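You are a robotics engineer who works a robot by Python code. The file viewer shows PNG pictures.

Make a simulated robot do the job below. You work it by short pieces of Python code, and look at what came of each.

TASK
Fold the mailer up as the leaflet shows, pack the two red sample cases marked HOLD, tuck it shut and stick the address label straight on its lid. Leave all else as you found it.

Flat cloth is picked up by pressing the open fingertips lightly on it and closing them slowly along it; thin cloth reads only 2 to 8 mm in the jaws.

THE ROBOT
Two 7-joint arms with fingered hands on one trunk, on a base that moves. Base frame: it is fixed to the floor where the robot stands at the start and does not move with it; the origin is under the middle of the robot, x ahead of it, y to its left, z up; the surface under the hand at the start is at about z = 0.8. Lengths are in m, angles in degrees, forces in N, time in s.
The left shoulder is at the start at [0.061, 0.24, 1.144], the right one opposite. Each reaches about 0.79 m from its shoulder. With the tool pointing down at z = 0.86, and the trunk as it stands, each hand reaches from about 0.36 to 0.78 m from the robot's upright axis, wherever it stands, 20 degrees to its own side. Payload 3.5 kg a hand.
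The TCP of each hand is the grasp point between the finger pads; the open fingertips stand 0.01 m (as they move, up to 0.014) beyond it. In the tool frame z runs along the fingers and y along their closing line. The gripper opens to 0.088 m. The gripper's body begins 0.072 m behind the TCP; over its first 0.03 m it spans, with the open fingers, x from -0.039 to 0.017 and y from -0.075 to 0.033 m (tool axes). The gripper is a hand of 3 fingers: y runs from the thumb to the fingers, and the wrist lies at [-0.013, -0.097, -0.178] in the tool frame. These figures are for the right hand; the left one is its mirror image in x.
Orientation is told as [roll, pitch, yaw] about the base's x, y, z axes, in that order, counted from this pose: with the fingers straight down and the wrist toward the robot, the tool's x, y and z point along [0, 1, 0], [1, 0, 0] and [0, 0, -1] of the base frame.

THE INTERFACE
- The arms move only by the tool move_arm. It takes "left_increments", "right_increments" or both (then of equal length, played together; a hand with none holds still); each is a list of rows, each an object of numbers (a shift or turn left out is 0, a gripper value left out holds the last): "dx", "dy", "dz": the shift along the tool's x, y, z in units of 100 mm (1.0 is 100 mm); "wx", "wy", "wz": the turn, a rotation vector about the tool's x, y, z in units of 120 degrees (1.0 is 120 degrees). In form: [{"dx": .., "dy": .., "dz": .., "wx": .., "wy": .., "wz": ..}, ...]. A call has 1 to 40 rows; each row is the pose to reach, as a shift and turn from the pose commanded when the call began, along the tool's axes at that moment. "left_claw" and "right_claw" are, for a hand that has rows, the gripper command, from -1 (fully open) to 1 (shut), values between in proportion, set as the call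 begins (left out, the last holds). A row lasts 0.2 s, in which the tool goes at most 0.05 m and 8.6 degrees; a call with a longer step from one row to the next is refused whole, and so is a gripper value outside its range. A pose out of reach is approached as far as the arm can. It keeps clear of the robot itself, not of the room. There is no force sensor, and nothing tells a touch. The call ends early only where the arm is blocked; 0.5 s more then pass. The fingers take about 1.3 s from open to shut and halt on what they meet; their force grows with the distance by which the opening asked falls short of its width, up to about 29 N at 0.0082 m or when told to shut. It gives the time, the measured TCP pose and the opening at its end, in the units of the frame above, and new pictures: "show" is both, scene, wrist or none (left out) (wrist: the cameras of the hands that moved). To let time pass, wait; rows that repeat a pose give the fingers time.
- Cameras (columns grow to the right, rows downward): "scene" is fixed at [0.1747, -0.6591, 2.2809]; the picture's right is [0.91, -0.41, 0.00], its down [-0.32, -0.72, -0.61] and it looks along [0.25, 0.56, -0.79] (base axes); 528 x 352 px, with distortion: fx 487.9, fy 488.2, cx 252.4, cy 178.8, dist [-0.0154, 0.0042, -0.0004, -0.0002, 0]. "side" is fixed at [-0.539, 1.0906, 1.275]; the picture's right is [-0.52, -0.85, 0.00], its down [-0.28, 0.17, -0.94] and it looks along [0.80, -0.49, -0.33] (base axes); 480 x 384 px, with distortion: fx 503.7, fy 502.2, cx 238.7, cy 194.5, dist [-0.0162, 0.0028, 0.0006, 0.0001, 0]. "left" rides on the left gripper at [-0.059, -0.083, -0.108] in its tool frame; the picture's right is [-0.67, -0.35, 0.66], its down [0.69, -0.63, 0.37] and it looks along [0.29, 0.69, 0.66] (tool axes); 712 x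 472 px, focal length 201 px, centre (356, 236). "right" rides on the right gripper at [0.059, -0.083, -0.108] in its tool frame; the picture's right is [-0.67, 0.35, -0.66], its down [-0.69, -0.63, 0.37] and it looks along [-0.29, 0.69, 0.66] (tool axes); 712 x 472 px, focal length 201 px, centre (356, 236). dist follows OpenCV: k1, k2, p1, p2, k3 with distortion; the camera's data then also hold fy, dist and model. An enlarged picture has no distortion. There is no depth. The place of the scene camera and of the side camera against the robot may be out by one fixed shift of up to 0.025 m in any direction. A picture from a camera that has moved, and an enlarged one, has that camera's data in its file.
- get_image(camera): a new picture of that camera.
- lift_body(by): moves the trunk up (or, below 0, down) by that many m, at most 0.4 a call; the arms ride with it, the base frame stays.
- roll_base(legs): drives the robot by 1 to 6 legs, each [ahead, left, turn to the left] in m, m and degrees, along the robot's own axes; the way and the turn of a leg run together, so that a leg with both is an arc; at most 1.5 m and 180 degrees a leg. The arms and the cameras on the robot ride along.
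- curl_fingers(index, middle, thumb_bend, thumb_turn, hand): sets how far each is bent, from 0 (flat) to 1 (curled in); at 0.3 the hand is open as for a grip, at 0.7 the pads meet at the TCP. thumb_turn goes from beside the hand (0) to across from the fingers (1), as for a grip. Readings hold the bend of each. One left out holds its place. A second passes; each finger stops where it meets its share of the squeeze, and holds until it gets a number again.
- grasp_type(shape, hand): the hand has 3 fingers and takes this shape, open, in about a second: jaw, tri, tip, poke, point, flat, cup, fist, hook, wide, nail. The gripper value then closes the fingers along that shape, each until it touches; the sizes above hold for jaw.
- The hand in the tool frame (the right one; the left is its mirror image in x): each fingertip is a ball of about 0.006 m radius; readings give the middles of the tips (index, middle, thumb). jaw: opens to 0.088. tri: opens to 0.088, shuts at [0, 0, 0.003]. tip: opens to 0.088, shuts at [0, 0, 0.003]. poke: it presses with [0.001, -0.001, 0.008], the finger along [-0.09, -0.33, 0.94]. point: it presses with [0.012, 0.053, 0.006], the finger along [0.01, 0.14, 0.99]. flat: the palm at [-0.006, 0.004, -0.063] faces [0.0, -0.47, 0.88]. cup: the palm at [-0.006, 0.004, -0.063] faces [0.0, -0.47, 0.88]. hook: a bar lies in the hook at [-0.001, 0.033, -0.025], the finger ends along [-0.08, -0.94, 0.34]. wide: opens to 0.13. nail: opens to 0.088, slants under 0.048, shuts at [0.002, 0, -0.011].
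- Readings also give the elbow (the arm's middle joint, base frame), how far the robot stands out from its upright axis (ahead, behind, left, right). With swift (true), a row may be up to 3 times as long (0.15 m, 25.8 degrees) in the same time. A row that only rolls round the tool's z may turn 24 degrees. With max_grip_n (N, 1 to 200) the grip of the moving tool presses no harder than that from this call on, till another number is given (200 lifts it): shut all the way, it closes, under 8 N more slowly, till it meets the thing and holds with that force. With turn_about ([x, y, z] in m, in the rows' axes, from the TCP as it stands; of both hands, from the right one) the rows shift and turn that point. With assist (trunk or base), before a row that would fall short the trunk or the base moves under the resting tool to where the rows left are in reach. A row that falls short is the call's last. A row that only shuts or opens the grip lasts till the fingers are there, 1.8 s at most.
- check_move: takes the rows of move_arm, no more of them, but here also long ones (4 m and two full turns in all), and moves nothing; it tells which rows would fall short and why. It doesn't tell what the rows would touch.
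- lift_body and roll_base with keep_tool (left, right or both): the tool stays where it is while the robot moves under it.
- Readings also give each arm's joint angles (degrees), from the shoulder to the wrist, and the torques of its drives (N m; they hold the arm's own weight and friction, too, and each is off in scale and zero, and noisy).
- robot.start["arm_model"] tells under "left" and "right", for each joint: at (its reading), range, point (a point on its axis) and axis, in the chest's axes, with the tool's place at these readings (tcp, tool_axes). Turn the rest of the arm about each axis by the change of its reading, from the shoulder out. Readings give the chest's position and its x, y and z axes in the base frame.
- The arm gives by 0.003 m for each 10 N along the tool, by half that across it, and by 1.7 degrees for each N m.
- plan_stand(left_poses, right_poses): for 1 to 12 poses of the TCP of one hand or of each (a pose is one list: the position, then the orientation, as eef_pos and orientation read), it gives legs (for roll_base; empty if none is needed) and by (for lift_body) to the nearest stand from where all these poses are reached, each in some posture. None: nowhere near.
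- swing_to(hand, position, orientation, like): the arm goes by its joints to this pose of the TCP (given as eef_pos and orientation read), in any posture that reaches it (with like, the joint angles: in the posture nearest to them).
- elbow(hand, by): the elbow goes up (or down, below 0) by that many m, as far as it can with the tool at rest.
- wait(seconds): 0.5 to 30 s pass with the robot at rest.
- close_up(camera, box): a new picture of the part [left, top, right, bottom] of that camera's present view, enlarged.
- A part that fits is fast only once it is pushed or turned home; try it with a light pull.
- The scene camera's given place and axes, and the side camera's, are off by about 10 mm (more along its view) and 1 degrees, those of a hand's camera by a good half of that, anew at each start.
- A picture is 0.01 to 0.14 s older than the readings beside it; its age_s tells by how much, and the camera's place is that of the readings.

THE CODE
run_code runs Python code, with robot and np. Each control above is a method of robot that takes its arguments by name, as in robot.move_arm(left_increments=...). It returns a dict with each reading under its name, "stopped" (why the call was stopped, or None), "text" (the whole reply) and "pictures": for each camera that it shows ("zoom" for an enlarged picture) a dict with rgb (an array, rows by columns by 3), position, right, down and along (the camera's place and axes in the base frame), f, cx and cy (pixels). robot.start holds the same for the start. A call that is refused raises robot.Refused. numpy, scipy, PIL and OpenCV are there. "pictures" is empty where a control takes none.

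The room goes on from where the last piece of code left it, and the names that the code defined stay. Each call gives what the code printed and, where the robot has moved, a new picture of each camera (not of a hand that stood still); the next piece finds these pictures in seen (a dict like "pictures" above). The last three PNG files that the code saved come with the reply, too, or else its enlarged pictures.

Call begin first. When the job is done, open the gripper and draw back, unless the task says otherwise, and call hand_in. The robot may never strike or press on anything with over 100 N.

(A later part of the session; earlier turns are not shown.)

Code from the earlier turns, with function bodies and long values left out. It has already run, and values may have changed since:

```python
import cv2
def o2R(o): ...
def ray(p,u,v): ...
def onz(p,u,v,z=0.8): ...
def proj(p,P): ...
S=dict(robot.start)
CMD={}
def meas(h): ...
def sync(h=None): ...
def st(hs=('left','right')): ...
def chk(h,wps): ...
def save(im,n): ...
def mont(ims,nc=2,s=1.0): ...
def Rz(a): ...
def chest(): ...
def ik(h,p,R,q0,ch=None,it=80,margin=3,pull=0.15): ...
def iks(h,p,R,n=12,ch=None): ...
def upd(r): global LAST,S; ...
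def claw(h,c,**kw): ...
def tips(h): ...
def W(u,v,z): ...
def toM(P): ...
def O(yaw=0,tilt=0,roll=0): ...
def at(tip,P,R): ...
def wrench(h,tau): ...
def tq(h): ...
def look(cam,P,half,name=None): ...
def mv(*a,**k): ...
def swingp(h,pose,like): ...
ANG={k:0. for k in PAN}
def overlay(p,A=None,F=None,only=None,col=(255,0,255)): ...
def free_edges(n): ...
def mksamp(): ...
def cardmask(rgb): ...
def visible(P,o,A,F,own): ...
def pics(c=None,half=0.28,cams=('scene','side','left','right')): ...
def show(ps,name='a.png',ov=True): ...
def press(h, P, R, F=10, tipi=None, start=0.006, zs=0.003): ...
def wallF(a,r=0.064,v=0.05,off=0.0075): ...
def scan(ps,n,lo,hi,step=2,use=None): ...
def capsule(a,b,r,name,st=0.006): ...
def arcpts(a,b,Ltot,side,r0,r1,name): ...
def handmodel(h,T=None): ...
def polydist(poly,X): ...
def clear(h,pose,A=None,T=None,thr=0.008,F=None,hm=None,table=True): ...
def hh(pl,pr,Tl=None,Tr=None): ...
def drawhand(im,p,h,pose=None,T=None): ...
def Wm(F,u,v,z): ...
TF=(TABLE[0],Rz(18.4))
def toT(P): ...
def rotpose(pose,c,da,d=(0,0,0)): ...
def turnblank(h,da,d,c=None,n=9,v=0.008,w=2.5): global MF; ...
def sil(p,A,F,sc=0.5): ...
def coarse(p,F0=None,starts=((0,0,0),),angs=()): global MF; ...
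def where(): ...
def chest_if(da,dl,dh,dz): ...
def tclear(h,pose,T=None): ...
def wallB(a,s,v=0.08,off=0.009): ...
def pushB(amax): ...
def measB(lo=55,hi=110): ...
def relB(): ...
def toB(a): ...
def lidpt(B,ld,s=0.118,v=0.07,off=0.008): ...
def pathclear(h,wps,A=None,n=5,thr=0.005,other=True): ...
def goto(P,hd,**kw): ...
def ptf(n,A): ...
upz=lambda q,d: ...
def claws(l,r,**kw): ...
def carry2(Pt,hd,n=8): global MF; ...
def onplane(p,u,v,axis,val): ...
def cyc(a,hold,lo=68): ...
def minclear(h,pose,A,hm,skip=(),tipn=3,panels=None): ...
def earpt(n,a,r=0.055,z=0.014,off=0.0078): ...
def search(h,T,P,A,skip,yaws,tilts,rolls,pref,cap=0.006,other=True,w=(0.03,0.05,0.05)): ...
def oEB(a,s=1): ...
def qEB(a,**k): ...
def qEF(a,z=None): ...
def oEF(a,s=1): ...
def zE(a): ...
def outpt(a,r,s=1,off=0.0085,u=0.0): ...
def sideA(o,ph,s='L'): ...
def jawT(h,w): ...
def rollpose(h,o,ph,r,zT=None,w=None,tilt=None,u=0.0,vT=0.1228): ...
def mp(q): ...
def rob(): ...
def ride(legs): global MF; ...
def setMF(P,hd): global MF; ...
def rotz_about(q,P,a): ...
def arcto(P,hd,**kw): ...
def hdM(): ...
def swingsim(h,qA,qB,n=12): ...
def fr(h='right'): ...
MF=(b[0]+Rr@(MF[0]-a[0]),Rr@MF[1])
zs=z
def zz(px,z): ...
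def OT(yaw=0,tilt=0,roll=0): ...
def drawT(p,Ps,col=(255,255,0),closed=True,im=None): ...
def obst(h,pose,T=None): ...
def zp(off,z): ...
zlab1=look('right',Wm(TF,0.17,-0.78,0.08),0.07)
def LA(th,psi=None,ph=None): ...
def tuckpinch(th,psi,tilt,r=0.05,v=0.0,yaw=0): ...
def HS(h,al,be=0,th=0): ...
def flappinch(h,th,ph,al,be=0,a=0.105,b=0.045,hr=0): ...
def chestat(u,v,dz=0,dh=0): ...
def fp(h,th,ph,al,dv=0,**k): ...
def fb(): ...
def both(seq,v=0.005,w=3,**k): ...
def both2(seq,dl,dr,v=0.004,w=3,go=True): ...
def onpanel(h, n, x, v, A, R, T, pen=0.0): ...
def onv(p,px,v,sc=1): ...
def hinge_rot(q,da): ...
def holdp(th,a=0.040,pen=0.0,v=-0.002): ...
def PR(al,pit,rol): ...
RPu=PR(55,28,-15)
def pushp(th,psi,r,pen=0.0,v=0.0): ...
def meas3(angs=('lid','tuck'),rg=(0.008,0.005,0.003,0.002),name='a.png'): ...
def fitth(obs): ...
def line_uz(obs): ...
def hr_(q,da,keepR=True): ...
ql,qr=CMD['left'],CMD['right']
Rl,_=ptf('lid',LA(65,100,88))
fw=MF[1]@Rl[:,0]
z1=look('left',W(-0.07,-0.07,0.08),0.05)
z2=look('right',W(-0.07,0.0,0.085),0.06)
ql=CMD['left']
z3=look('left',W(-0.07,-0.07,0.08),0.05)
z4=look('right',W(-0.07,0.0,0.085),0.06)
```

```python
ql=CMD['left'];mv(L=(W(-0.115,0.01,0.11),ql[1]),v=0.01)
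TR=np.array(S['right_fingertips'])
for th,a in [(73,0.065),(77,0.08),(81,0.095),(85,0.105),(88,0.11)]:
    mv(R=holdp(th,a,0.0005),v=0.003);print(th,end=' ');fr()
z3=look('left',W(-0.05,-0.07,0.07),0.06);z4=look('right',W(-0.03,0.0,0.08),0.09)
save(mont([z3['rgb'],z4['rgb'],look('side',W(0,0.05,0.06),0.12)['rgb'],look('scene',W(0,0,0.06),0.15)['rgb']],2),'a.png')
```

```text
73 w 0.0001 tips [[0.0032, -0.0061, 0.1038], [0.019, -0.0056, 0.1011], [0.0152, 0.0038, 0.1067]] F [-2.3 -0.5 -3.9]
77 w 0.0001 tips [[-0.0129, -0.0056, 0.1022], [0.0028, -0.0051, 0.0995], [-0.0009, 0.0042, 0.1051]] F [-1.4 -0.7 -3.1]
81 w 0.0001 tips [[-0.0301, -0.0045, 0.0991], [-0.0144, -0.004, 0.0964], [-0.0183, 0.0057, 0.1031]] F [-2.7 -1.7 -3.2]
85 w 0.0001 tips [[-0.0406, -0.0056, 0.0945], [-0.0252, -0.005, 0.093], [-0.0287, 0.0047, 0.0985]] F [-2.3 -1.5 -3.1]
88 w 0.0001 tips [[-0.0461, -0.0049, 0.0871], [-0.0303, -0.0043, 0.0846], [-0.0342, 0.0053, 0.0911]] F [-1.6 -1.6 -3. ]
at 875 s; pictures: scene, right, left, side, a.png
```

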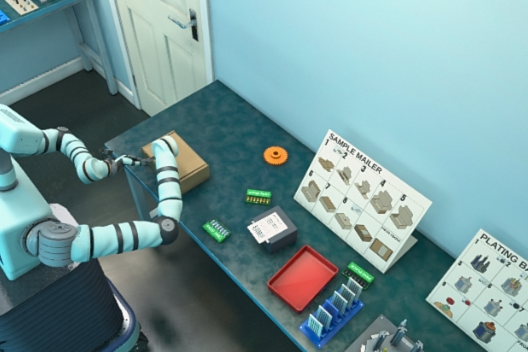

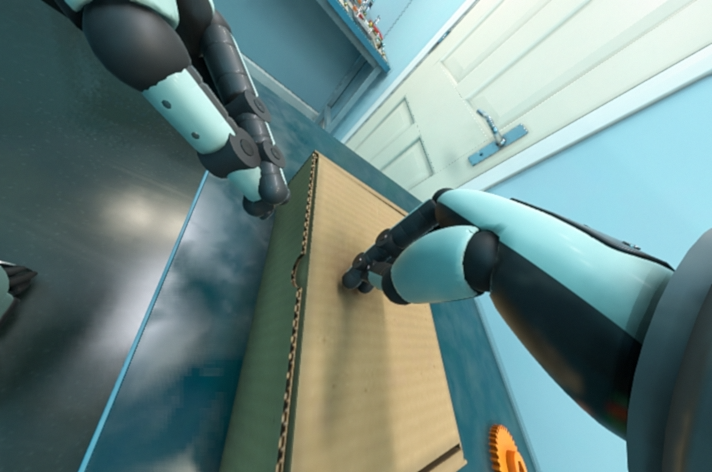

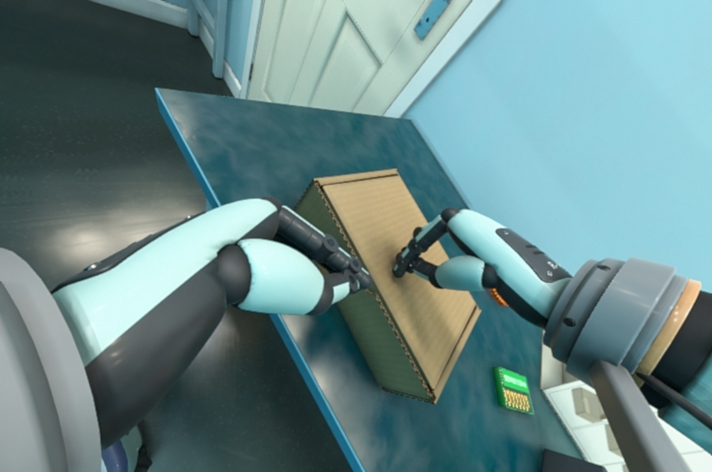

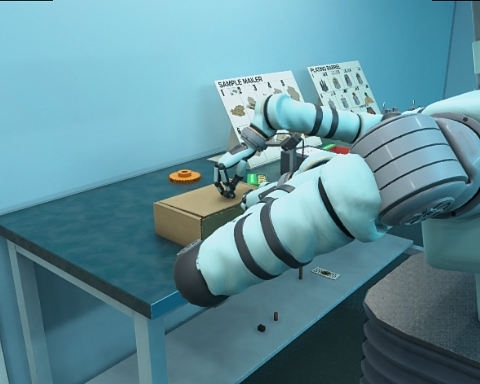

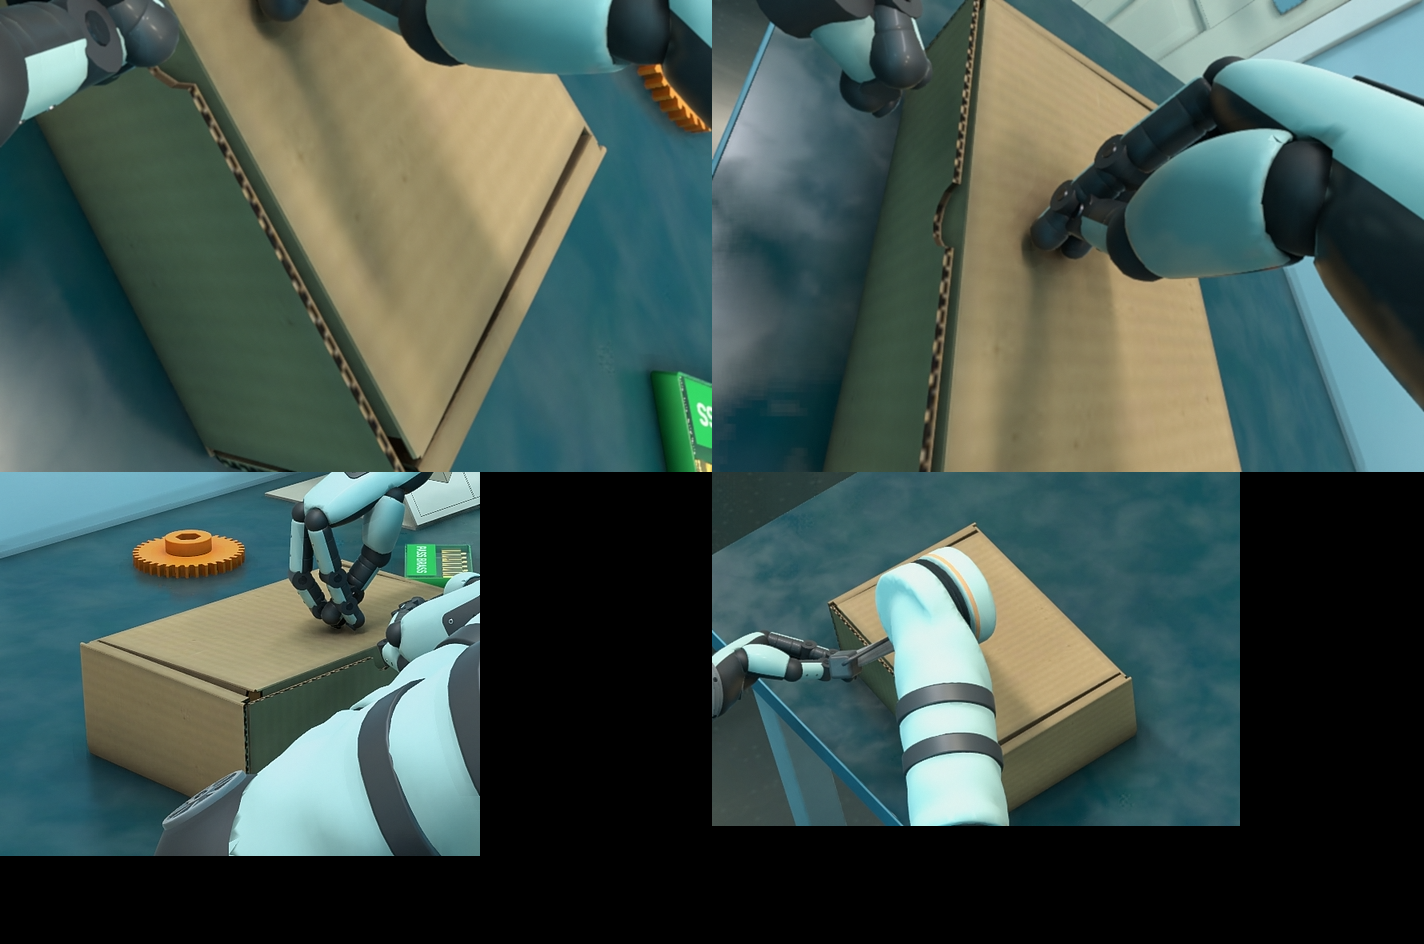

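```python
for th,a in [(89.5,0.115),(90.5,0.118),(91.5,0.118)]:
    mv(R=holdp(th,a,0.0005),v=0.0015);print(th,end=' ');fr()
z1=look('left',W(-0.05,-0.07,0.07),0.06);zs1=look('side',W(-0.03,0.08,0.06),0.08)
mv(R=upz(CMD['right'],0.012),v=0.002);mv(R=upz(CMD['right'],0.03),v=0.01);upd(robot.wait(seconds=3))
z2=look('left',W(-0.05,-0.07,0.07),0.06);zs2=look('side',W(-0.03,0.08,0.06),0.08)
save(mont([z1['rgb'],z2['rgb'],zs1['rgb'],zs2['rgb']],2),'a.png')
```

```text
89.5 w 0.0001 tips [[-0.0511, -0.0061, 0.0848], [-0.0356, -0.0064, 0.0833], [-0.0392, 0.0041, 0.0888]] F [-2.5 -2.7 -2.8]
90.5 w 0.0001 tips [[-0.0548, -0.0058, 0.0834], [-0.0393, -0.006, 0.0819], [-0.0429, 0.0045, 0.0874]] F [-1.3  0.5 -4.2]
91.5 w 0.0001 tips [[-0.0547, -0.0051, 0.0818], [-0.0392, -0.0053, 0.0803], [-0.0428, 0.0052, 0.0858]] F [-1.9 -1.2 -3.7]
at 883 s; pictures: scene, right, side, a.png
```

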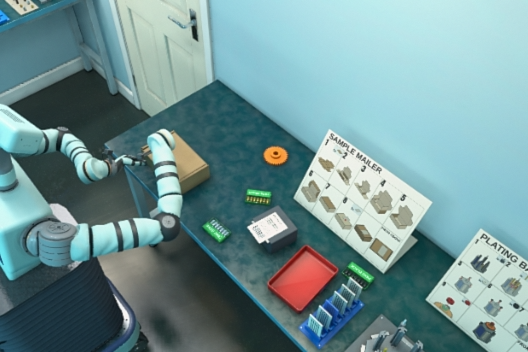

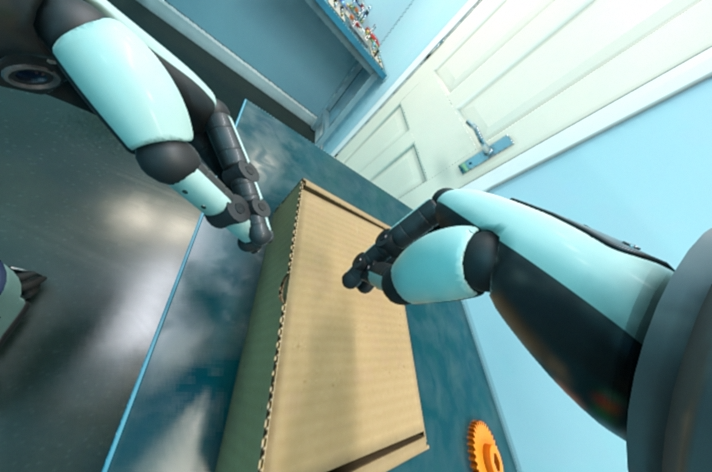

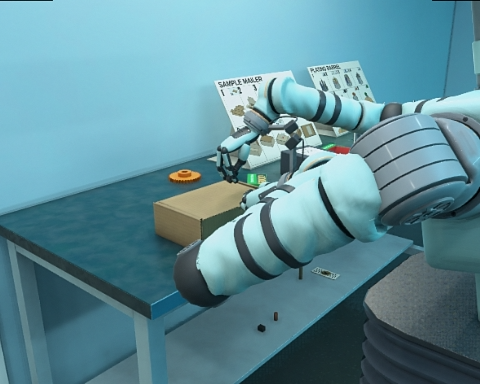

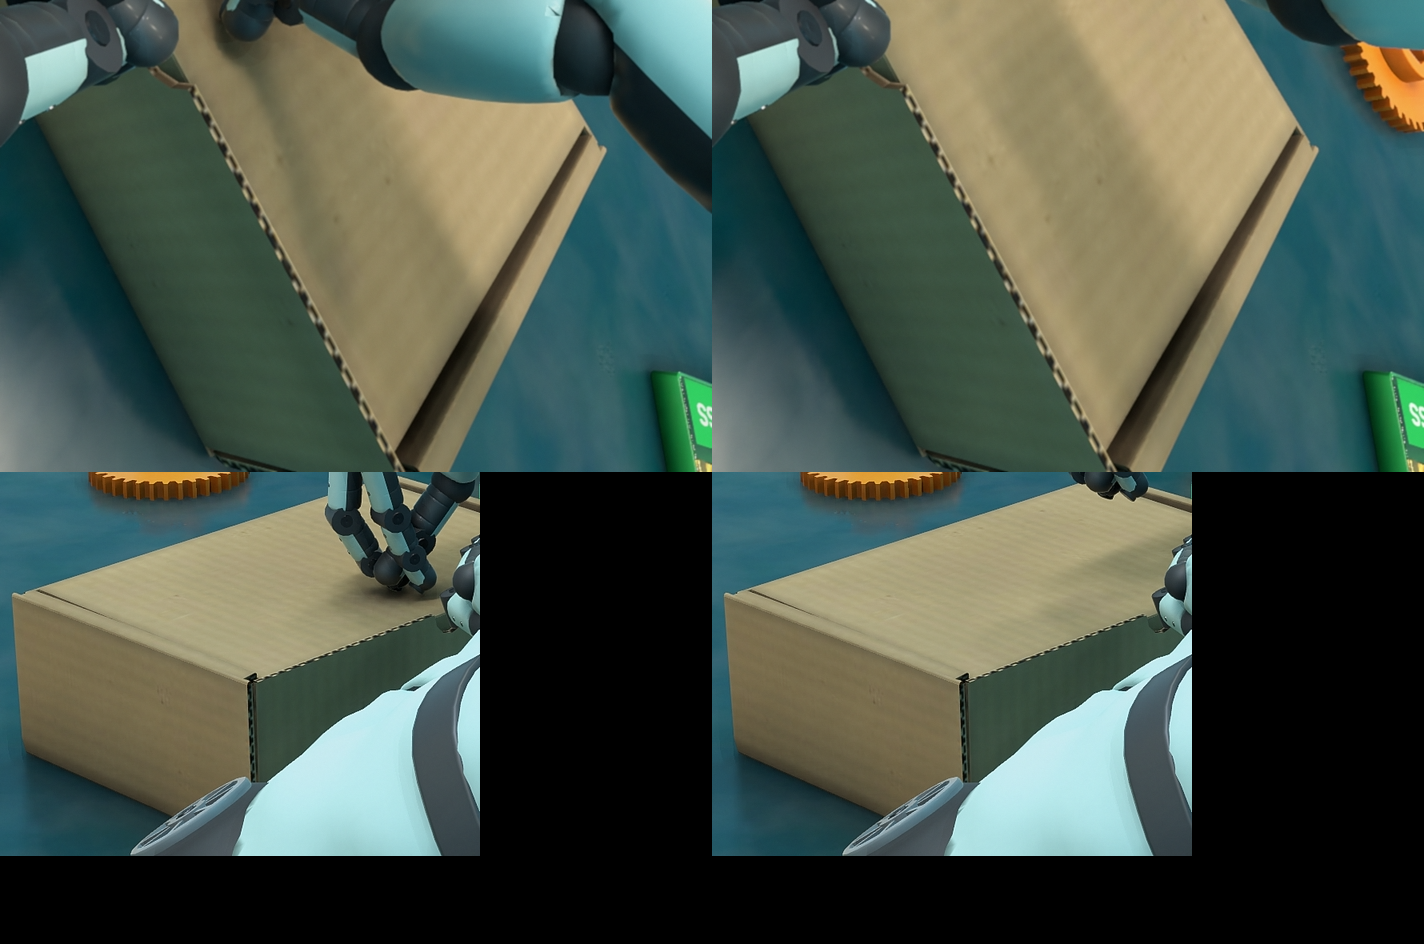

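```python
ANG.update(LA(91,90,88));ANG['B']=90;ANG['lid']=91
L_=[(W(-0.10,0.06,0.16),RPu),(W(-0.05,0.22,0.20),HS('left',45,10)),(W(-0.02,0.30,0.21),HS('left',35))]
R_=[(W(-0.02,-0.08,0.17),O(50,5)),(W(0.0,-0.20,0.19),O(30,10)),(W(0.0,-0.26,0.20),O(10,15))]
a=chk('left',L_);b=chk('right',R_)
assert all('every row is in reach' in x['text'] for x in (a,b))
mv(L=L_,R=R_,v=0.03)
print(claw('right',-1.0),claw('left',-1.0))
zsc=look('scene',W(0,0,0.06),0.14);zsd=look('side',W(0,0,0.05),0.12)
save(mont([overlay(zsc),overlay(zsd),zlab1['rgb'],look('side',Wm(TF,0.17,-0.78,0.06),0.08)['rgb']],2),'a.png')
```

```text
every row is in reach
left fingertips at the last pose, as now bent (base frame): [[0.309, 0.862, 1.015], [0.313, 0.865, 1.004], [0.31, 0.867, 1.009]]
every row is in reach
right fingertips at the last pose, as now bent (base frame): [[0.468, 0.331, 0.998], [0.48, 0.322, 0.998], [0.482, 0.332, 1.004]]
0.0831 0.0868
at 893 s; pictures: scene, right, left, side, a.png
```

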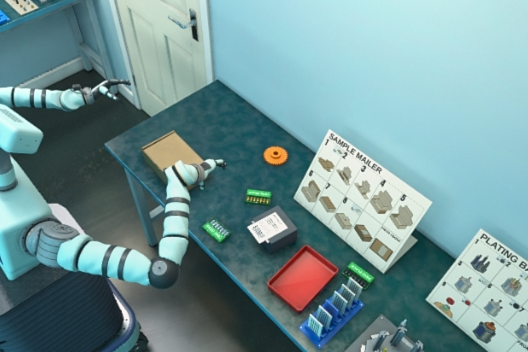

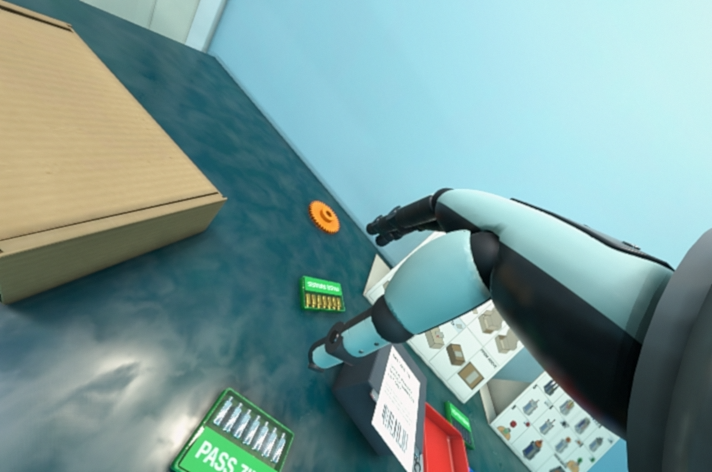

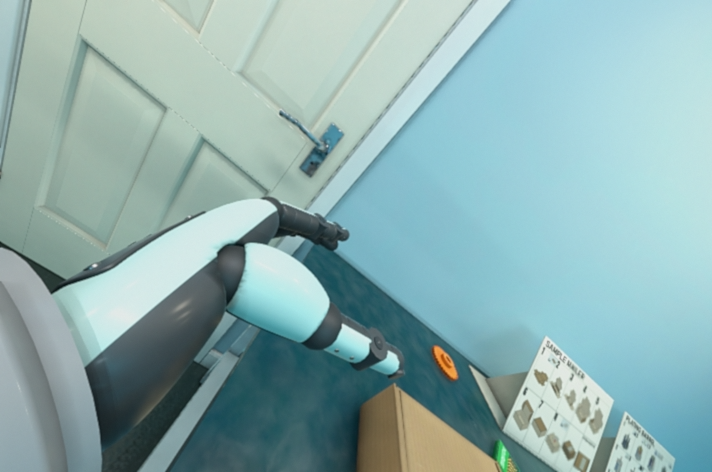

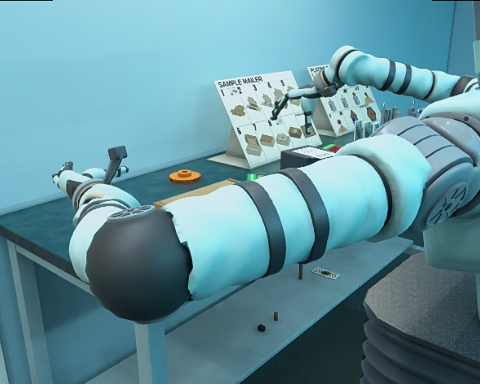

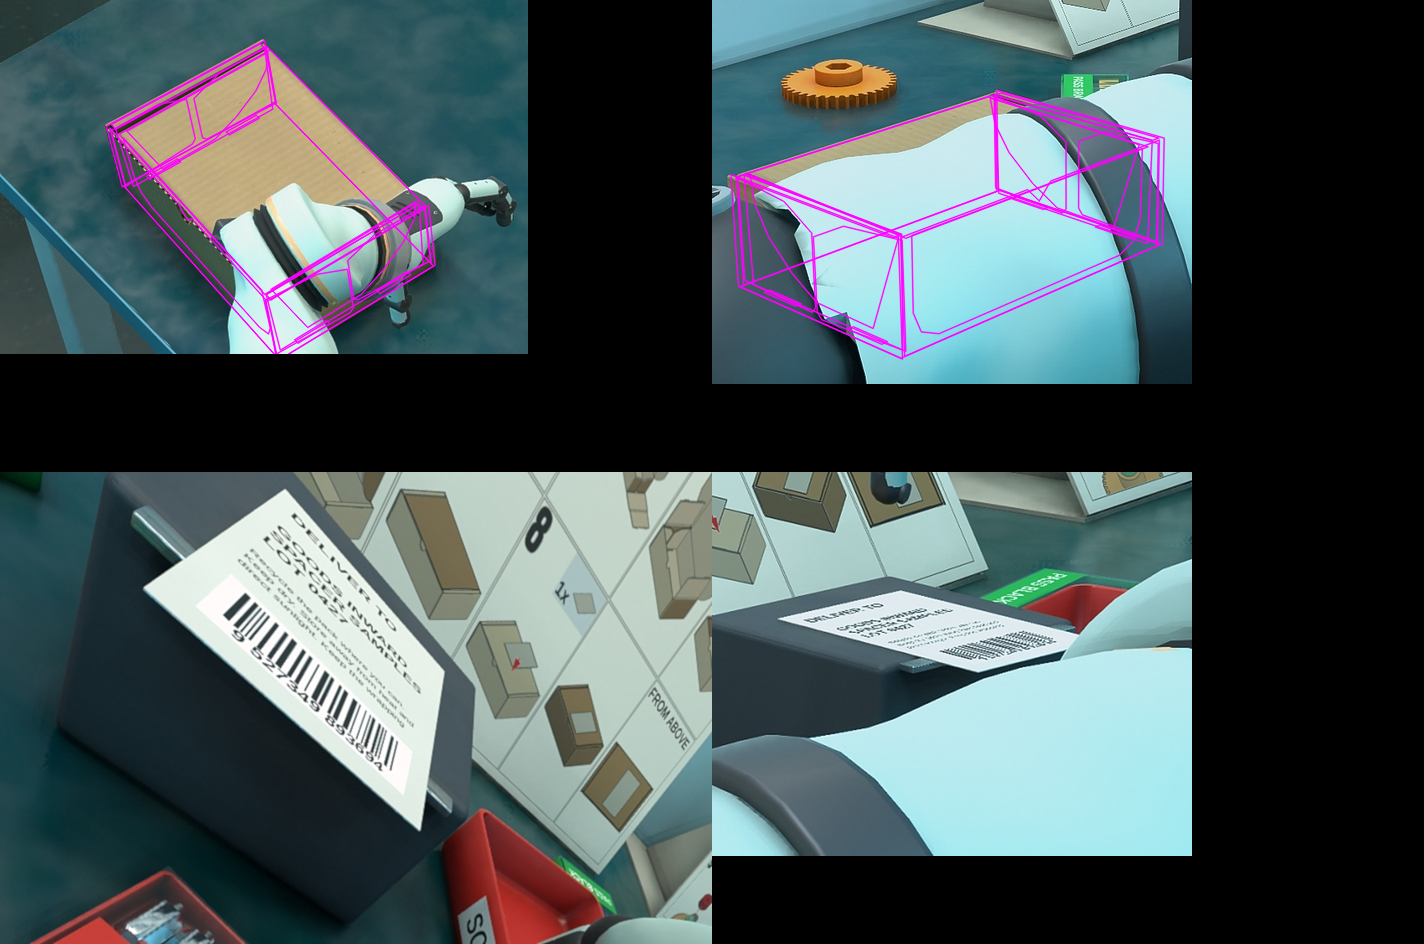

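```python
qs=(W(0.0,0.30,0.24),O(-55,5));a,e,m,_=ik('left',qs[0],qs[1],[77,65,-30,75,128,-97,1],pull=0.03);swingsim('left',S['left_joint angles'],a)
swingp('left',qs,a);sync('left')
c1=[(143,116),(287,18),(444,200),(420,359)];c0=[(381,233),(549,144),(622,237),(453,330)]
for a_,b_ in zip(c1,c0):
    o1,d1=ray(zlab1,*a_);o2,d2=ray(zs,b_[0]/1.35,b_[1]/1.35)
    t=np.linalg.lstsq(np.c_[d1,-d2],o2-o1,rcond=None)[0];P1,P2=o1+d1*t[0],o2+d2*t[1];print(np.round(toT((P1+P2)/2),4),round(np.linalg.norm(P1-P2)*1000,1))
```

```text
[([-0.02, 0.3, 0.21], 120), ([0.01, 0.34, 0.25], 120), ([0.03, 0.39, 0.28], 120), ([0.05, 0.44, 0.29], 120), ([0.06, 0.48, 0.28], 120), ([0.06, 0.5, 0.26], 120), ([0.06, 0.5, 0.24], 120), ([0.05, 0.48, 0.22], 120), ([0.05, 0.45, 0.2], 120), ([0.04, 0.4, 0.2], 120), ([0.02, 0.35, 0.21], 120), ([-0.0, 0.3, 0.24], 120)]
plan [  76.   60.  -25.   66.  128. -103.   -5.] 0.0 36
got  [75.7, 61.3, -25.3, 68.0, 128.3, -102.8, -4.3]
[ 0.1281 -0.7312  0.077 ] 0.2
[ 0.2411 -0.7514  0.0769] 0.5
[ 0.2273 -0.8252  0.0766] 0.4
[ 0.1152 -0.8053  0.0768] 0.3
at 896 s; pictures: scene, left, side
```

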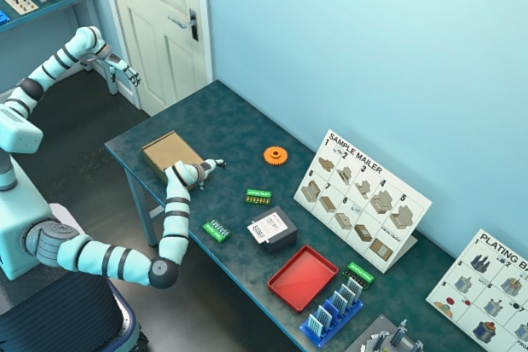

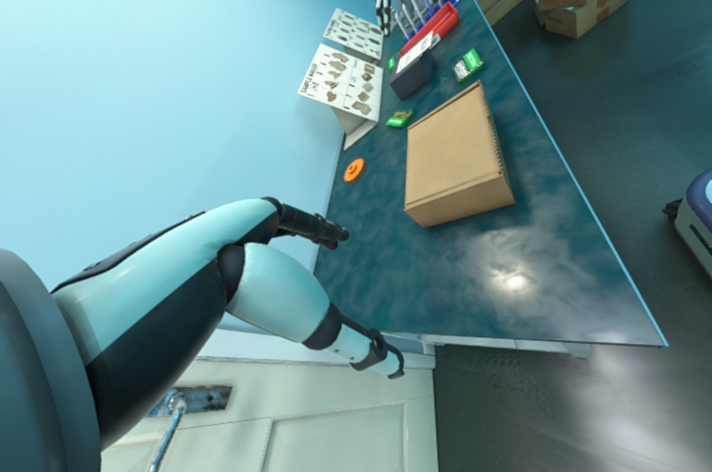

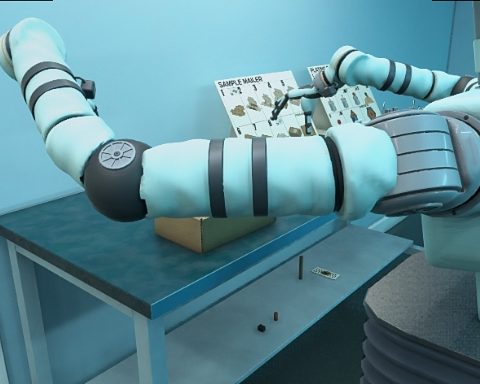

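```python
LF=(Wm(TF,0.1216,-0.7683,0),TF[1]@Rz(-10.1))
def OL(yaw=0,tilt=0,roll=0): return LF[1]@o2R([roll,-tilt,yaw])
def labp(x,z=0.0768,tilt=70,y=0): return at([0,0,0.002],Wm(LF,x,y,z),OL(0,tilt))
def chestT(x,y,dh,dz=0):
    cp,cR=chest();a=rob();Rr=TF[1]@Rz(dh)@a[1].T;return (Wm(TF,x,y,0)+Rr@(cp-a[0])+[0,0,dz],Rr@cR)
print(S['right_joint angles'],toT(chest()[0]))
for stand in [(-0.50,-0.58,-5,0),(-0.52,-0.55,-5,-0.05),(-0.52,-0.62,-5,-0.05)]:
    ch=chestT(*stand);print(stand)
    for q in (labp(0.011),labp(-0.04)):
        for a,m,pts in iks('right',q[0],q[1],10,ch)[:3]: print('  ',np.round(a),round(m),'elbow',np.round(toT(pts[3]),2))
qp=(W(-0.046,0,0.10),O(0,68))
for ch in (chestat(-0.58,0.0,0),chestat(-0.58,0.05,-0.05)):
    print('place')
    for a,m,pts in iks('right',qp[0],qp[1],10,ch)[:3]: print('  ',np.round(a),round(m),'elbow',np.round(toT(pts[3]),2))
print(tclear('right',labp(0.011)),tclear('right',labp(-0.04)))
```

```text
[64.7, 73.7, -36.1, 109.8, 76.6, -75.7, 65.4] [-0.4469 -0.2954  0.2961]
(-0.5, -0.58, -5, 0)
   [ 35.  23. -36.  93. -59. -58. 111.] 46 elbow [-0.3  -0.92  0.04]
   [ 25. -18.   7.  92.  22.   8. -47.] 5 elbow [-0.35 -0.73  0.01]
   [ 29.  25. -39. 103. -57. -64. 108.] 41 elbow [-0.33 -0.93  0.03]
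   [  46.   39.  -62.  104.   91.   90. -106.] 40 elbow [-0.27 -0.98  0.09]
   [ 14. -17.  -2. 103.  48.   9. -72.] 6 elbow [-0.4  -0.73  0.  ]
(-0.52, -0.55, -5, -0.05)
   [ 38.  27. -31.  97. -50. -54. 102.] 47 elbow [-0.3  -0.91  0.  ]
   [ 31. -13.   9.  96. -52.  -7.  38.] 10 elbow [-0.34 -0.72 -0.03]
   [ 32. -18.  14.  96.  -2.  -4. -17.] 5 elbow [-0.34 -0.7  -0.03]
   [ 33.  30. -34. 108. -46. -61. 101.] 36 elbow [-0.33 -0.92 -0.  ]
   [  48.   45.  -57.  109.  101.   86. -108.] 35 elbow [-0.28 -0.98  0.07]
(-0.52, -0.62, -5, -0.05)
   [  61.   35.  -65.   94.  103.   90. -106.] 50 elbow [-0.22 -0.99  0.09]
   [ 44.  22. -40.  93. -47. -65. 104.] 45 elbow [-0.27 -0.94  0.01]
   [ 112.   24. -137.   93.   46. -125. -164.] 8 elbow [-0.14 -0.87  0.3 ]
   [  38.   22.  -41.  104.   95.   69. -118.] 40 elbow [-0.31 -0.95 -0.01]
   [ 39.  23. -43. 104. -45. -72. 102.] 40 elbow [-0.3  -0.96 -0.  ]
   [ 112.   26. -134.  104.   56. -143. -155.] 13 elbow [-0.14 -0.88  0.3 ]
place
   [ 37.  16. -55. 107. -48. -81. 102.] 37 elbow [-0.23 -0.57  0.03]
   [  25.    5.  -43.  106.   84.   60. -122.] 28 elbow [-0.29 -0.52 -0.  ]
place
   [ 22.   7. -35. 119. -52. -54.  73.] 25 elbow [-0.3  -0.48 -0.05]
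   [  30.   17.  -43.  120.   97.   69. -133.] 24 elbow [-0.26 -0.53 -0.04]
   [ 37.  24. -50. 120. -38. -81.  94.] 24 elbow [-0.22 -0.56 -0.01]
('cam', 8) ('thumbtip', 24)
at 896 s; pictures: none, as the robot has not moved
```

```python
q=(W(-0.02,-0.22,0.18),O(3,45));chk('right',[q]);mv(R=q,v=0.03)
print(claw('right',1-0.032/0.044))
arcto(Wm(TF,-0.50,-0.58,0),18.4-5);print(np.round(toT(meas('right')[0]),3),np.round(toT(meas('left')[0]),3))
w_=[labp(-0.055,0.14,60),labp(-0.04,0.085,68)]
r=chk('right',w_+[labp(0.011)]);print([tclear('right',x) for x in w_],[obst('right',x) for x in w_])
assert 'every row is in reach' in r['text']
mv(R=w_,v=0.02,w=5);st()
z=look('right',Wm(LF,0.02,0,0.077),0.06);zsd=look('side',Wm(LF,0.0,0,0.07),0.08);zsc=look('scene',Wm(LF,0.02,0,0.07),0.09)
LC=np.array([[0,.0375,.0768],[.1145,.0375,.0768],[.1145,-.0375,.0768],[0,-.0375,.0768]])
def drawF(p,F,Ps,col=(255,0,255),im=None):
    im=p['rgb'].copy() if im is None else im
    uv=proj(p,np.array([Wm(F,*x) for x in Ps]));cv2.polylines(im,[np.round(uv*16).astype(np.int32)],True,col,1,cv2.LINE_AA,4);return im
save(mont([z['rgb'],drawF(z,LF,LC),drawF(zsd,LF,LC),drawF(zsc,LF,LC)],2),'a.png')
```

```text
every row is in reach
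right fingertips at the last pose, as now bent (base frame): [[0.478, 0.379, 1.013], [0.484, 0.366, 1.012], [0.412, 0.352, 0.943]]
0.0321
[[-0.    -0.284 -3.7  ]]
robot [-0.1091, 0.124, 13.5] in M [-0.6177 -0.3039  0.    ]
T [-0.497 -0.58   0.   ]
[ 0.073 -0.852  0.18 ] [ 0.154 -0.338  0.24 ]
every row is in reach
right fingertips at the last pose, as now bent (base frame): [[0.557, 0.147, 0.897], [0.559, 0.134, 0.896], [0.541, 0.14, 0.855]]
[('thumb', 112), ('cam', 42)] [(('label', 'thumbtip', 67), ('disp', 'thumbtip', 97)), (('label', 'indextip', 29), ('disp', 'indextip', 58))]
left p [0.4325 0.5599 1.0398] o [0.1, -5.1, -43.2] w 0.0869 err(mm) [-0.1  0.4 -0.1] rot [-0.   0.   0.1] q [75.8, 61.2, -25.3, 67.8, 128.3, -102.8, -4.4]
right p [0.4986 0.1333 0.8854] o [0.4, -68.0, 8.0] w 0.0326 err(mm) [ 2.5 -1.5 -0.3] rot [0.1 0.  0.1] q [40.3, 36.7, -53.7, 107.1, -38.0, -82.6, 117.6]
at 905 s; pictures: scene, right, left, side, a.png
```

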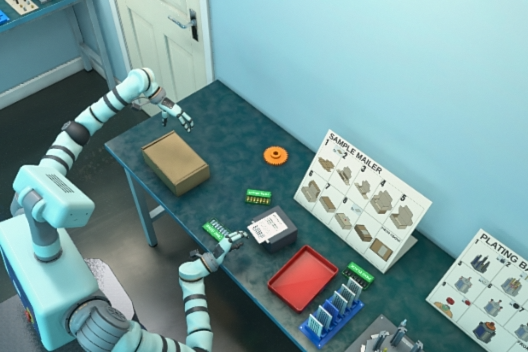

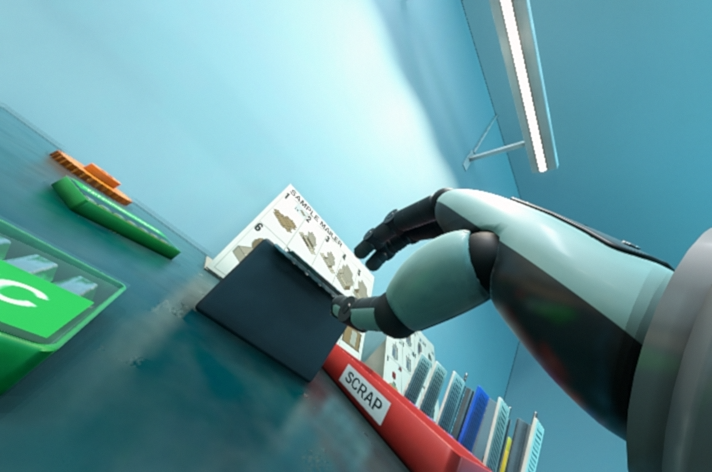

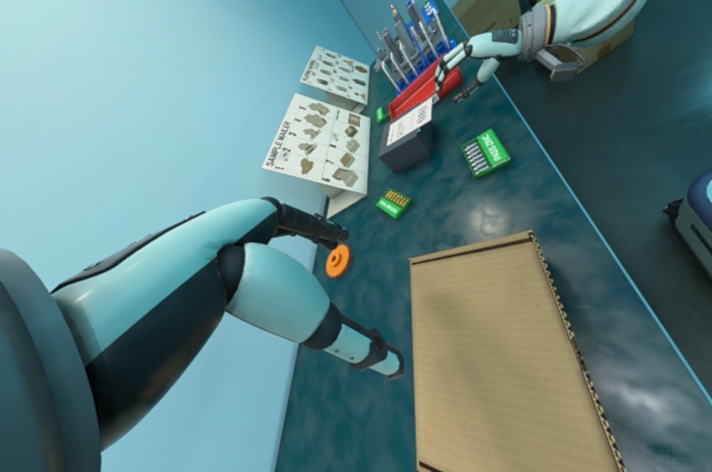

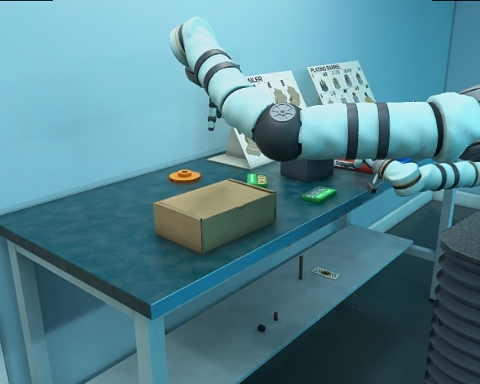

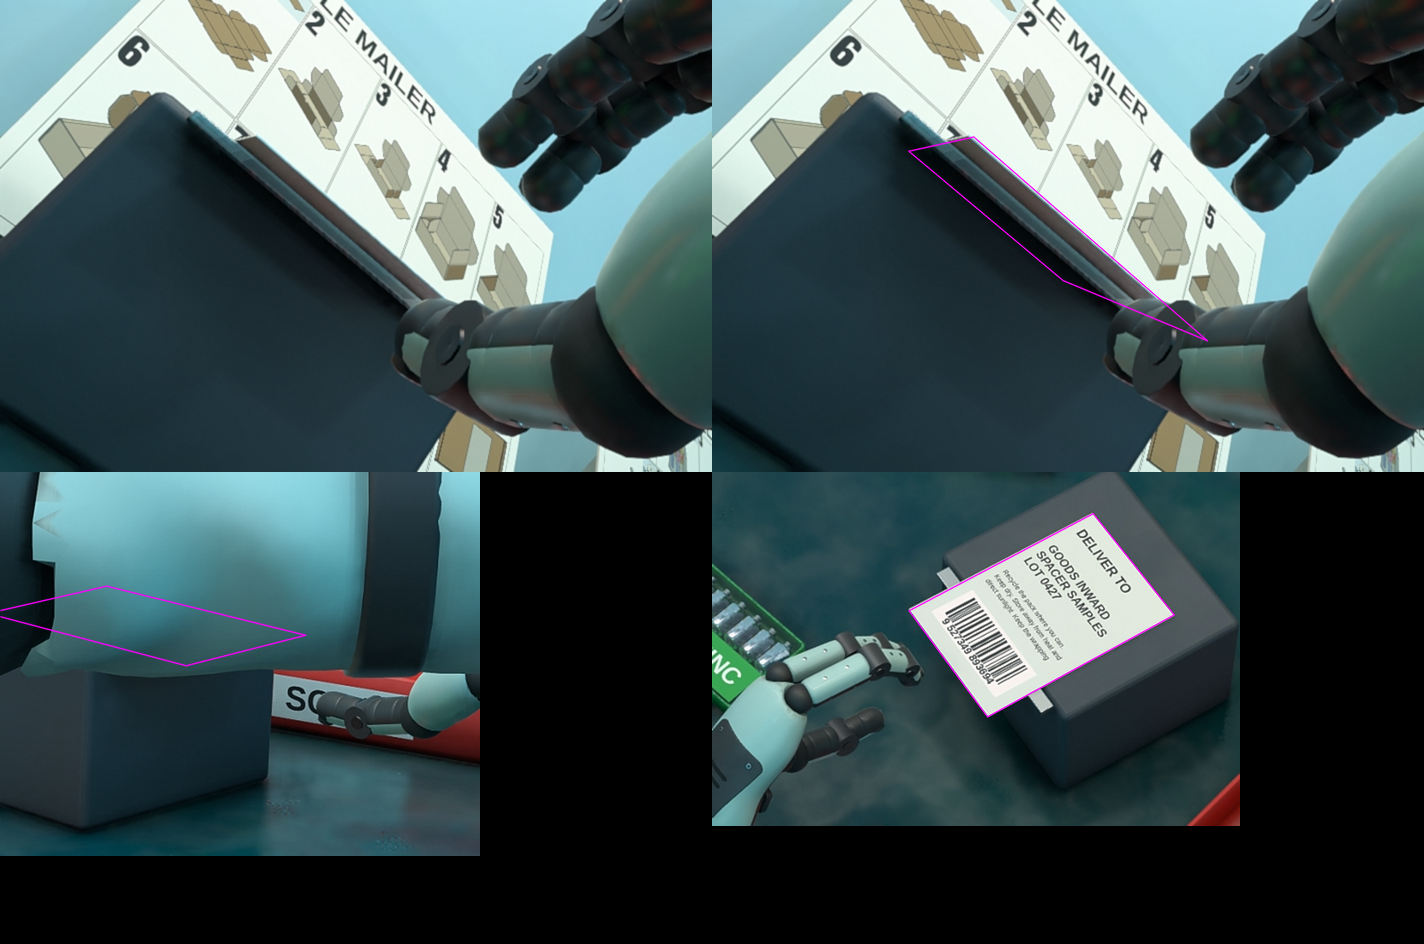

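```python
toL=lambda P:(np.asarray(P)-LF[0])@LF[1]
print('bar',[np.round(toL(onz(zsc,*p,0.876)),4) for p in [(225,102),(237,94),(332,242),(343,234)]])
g=labp(0.011,0.0768,68);mv(R=[labp(-0.02,0.0768,68),g],v=0.006);sync('right');print(np.round(toL(tips('right')),4))
z=look('right',Wm(LF,0.01,0,0.077),0.045);zl_=look('left',Wm(LF,0.01,0,0.07),0.09);zsc=look('scene',Wm(LF,0.02,0,0.07),0.09)
save(mont([z['rgb'],zl_['rgb'],zsc['rgb']],2),'a.png')
```

```text
bar [array([0.0245, 0.0491, 0.076 ]), array([0.0325, 0.05  , 0.076 ]), array([ 0.0252, -0.0512,  0.076 ]), array([ 0.0325, -0.0503,  0.076 ])]
[[ 0.0224  0.0043  0.0953]
 [ 0.0222 -0.0104  0.096 ]
 [ 0.0047 -0.0011  0.0544]]
at 907 s; pictures: scene, right, side, a.png
```

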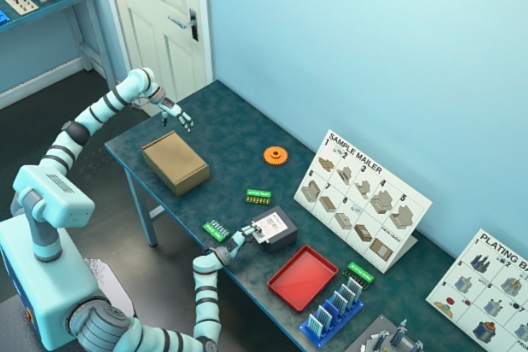

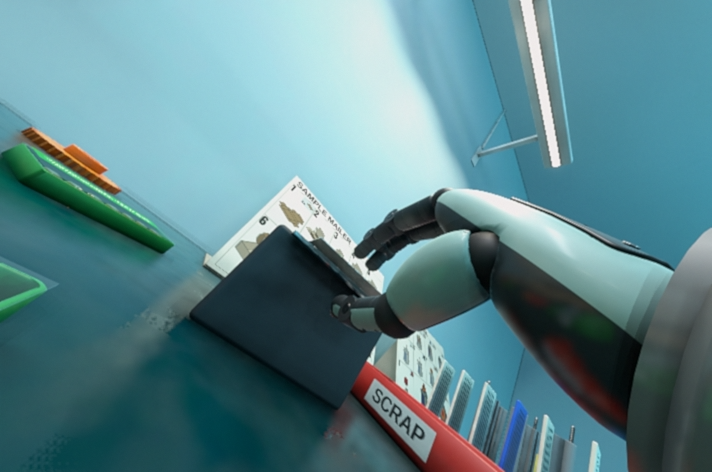

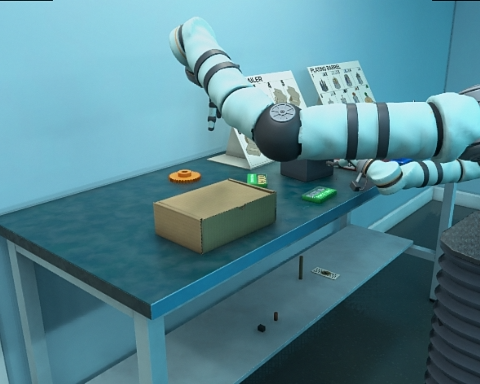

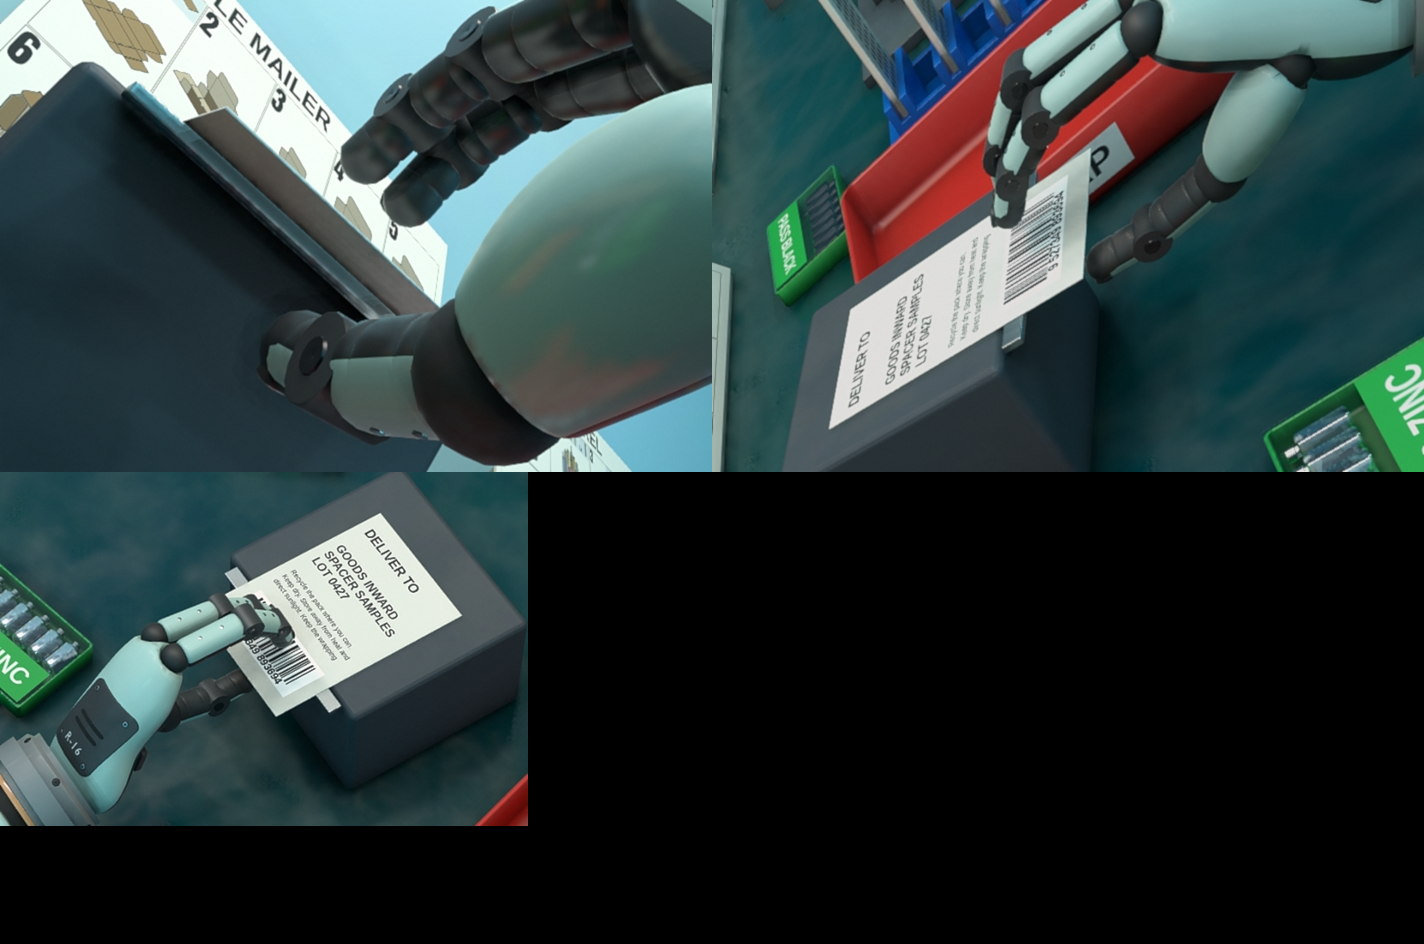

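```python
mv(R=upz(CMD['right'],0.0015),v=0.003)
print(claw('right',1.0,max_grip_n=12));upd(robot.wait(seconds=0.8));print(S['right_grip_width'],np.round(toL(tips('right')),4));t0=tq('right')
def labpics(P,name='a.png'):
    z=look('right',P,0.055);zl_=look('left',P,0.10);zsc=look('scene',P,0.10)
    save(mont([z['rgb'],zl_['rgb'],zsc['rgb'],look('side',P,0.10)['rgb']],2),name);return z,zl_,zsc
_=labpics(Wm(LF,0.02,0,0.077))
```

```text
0.0
0.0 [[ 0.0124  0.002   0.0807]
 [ 0.0148 -0.0109  0.0817]
 [ 0.0096 -0.0016  0.0729]]
at 911 s; pictures: scene, right, side, a.png
```

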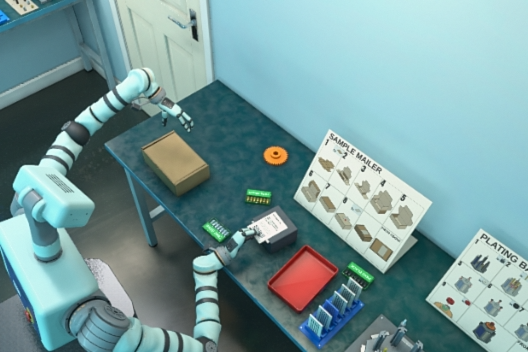

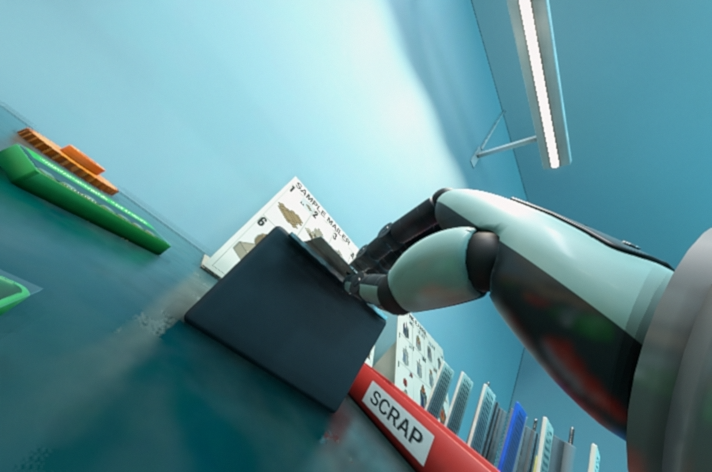

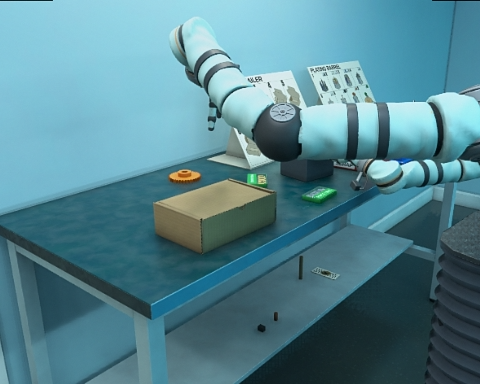

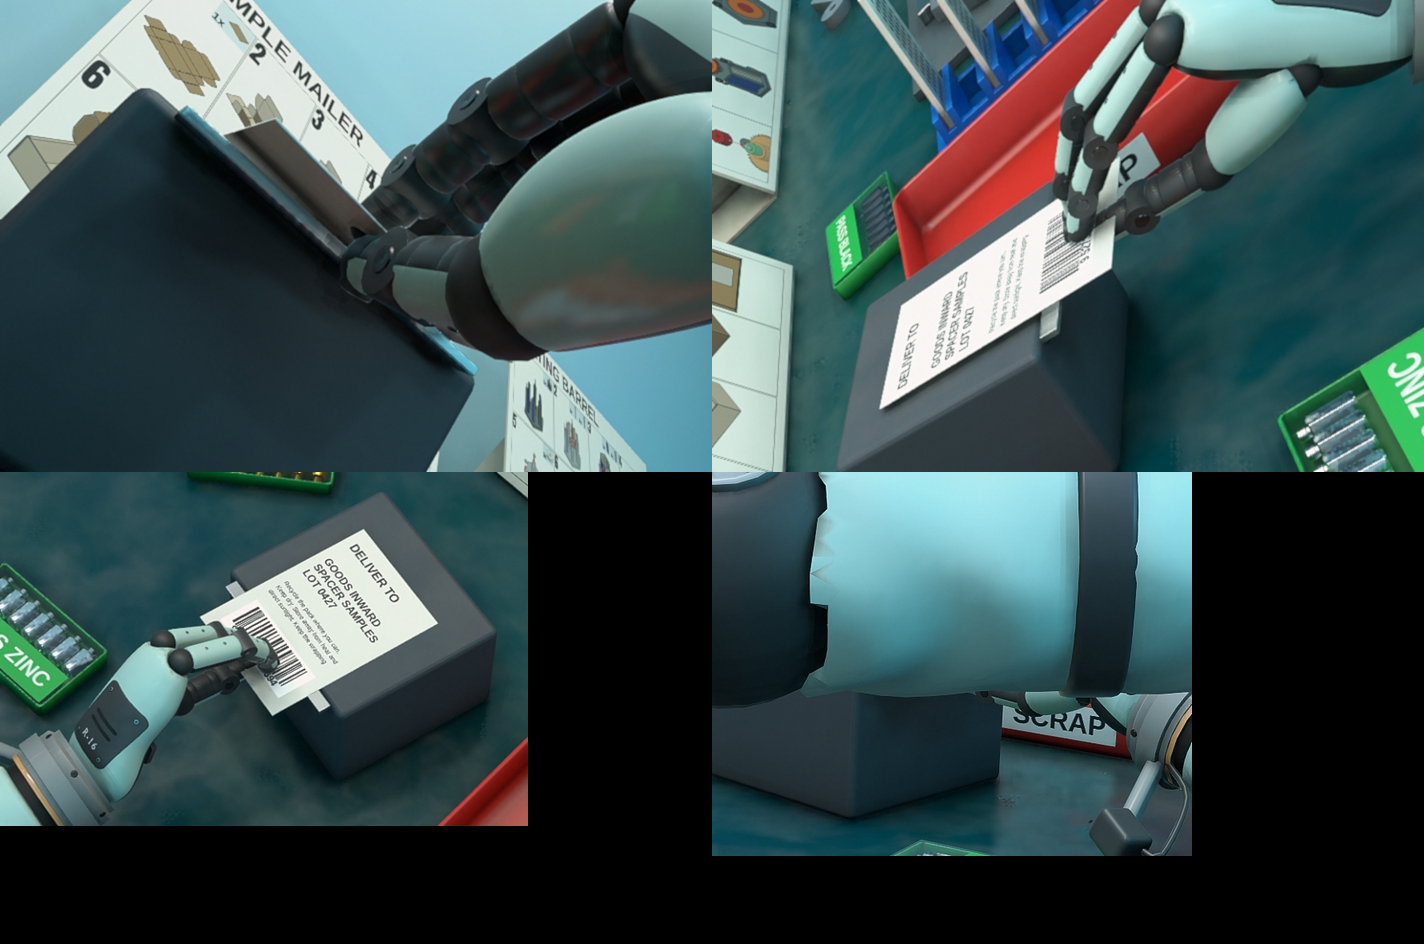

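```python
q=CMD['right'];mv(R=[(q[0]+LF[1]@[-0.004,0,0.012],q[1]),(q[0]+LF[1]@[-0.015,0,0.045],q[1])],v=0.004)
print(S['right_grip_width'],np.round(toL(tips('right')),4),np.round(wrench('right',tq('right')-t0)@LF[1],1))
_=labpics(Wm(LF,0.03,0,0.11))
```

```text
0.0 [[-0.0009  0.0025  0.1258]
 [-0.0012 -0.0117  0.1248]
 [-0.0054 -0.0015  0.119 ]] [ 0.1 -0.4  0.5]
at 914 s; pictures: scene, right, side, a.png
```

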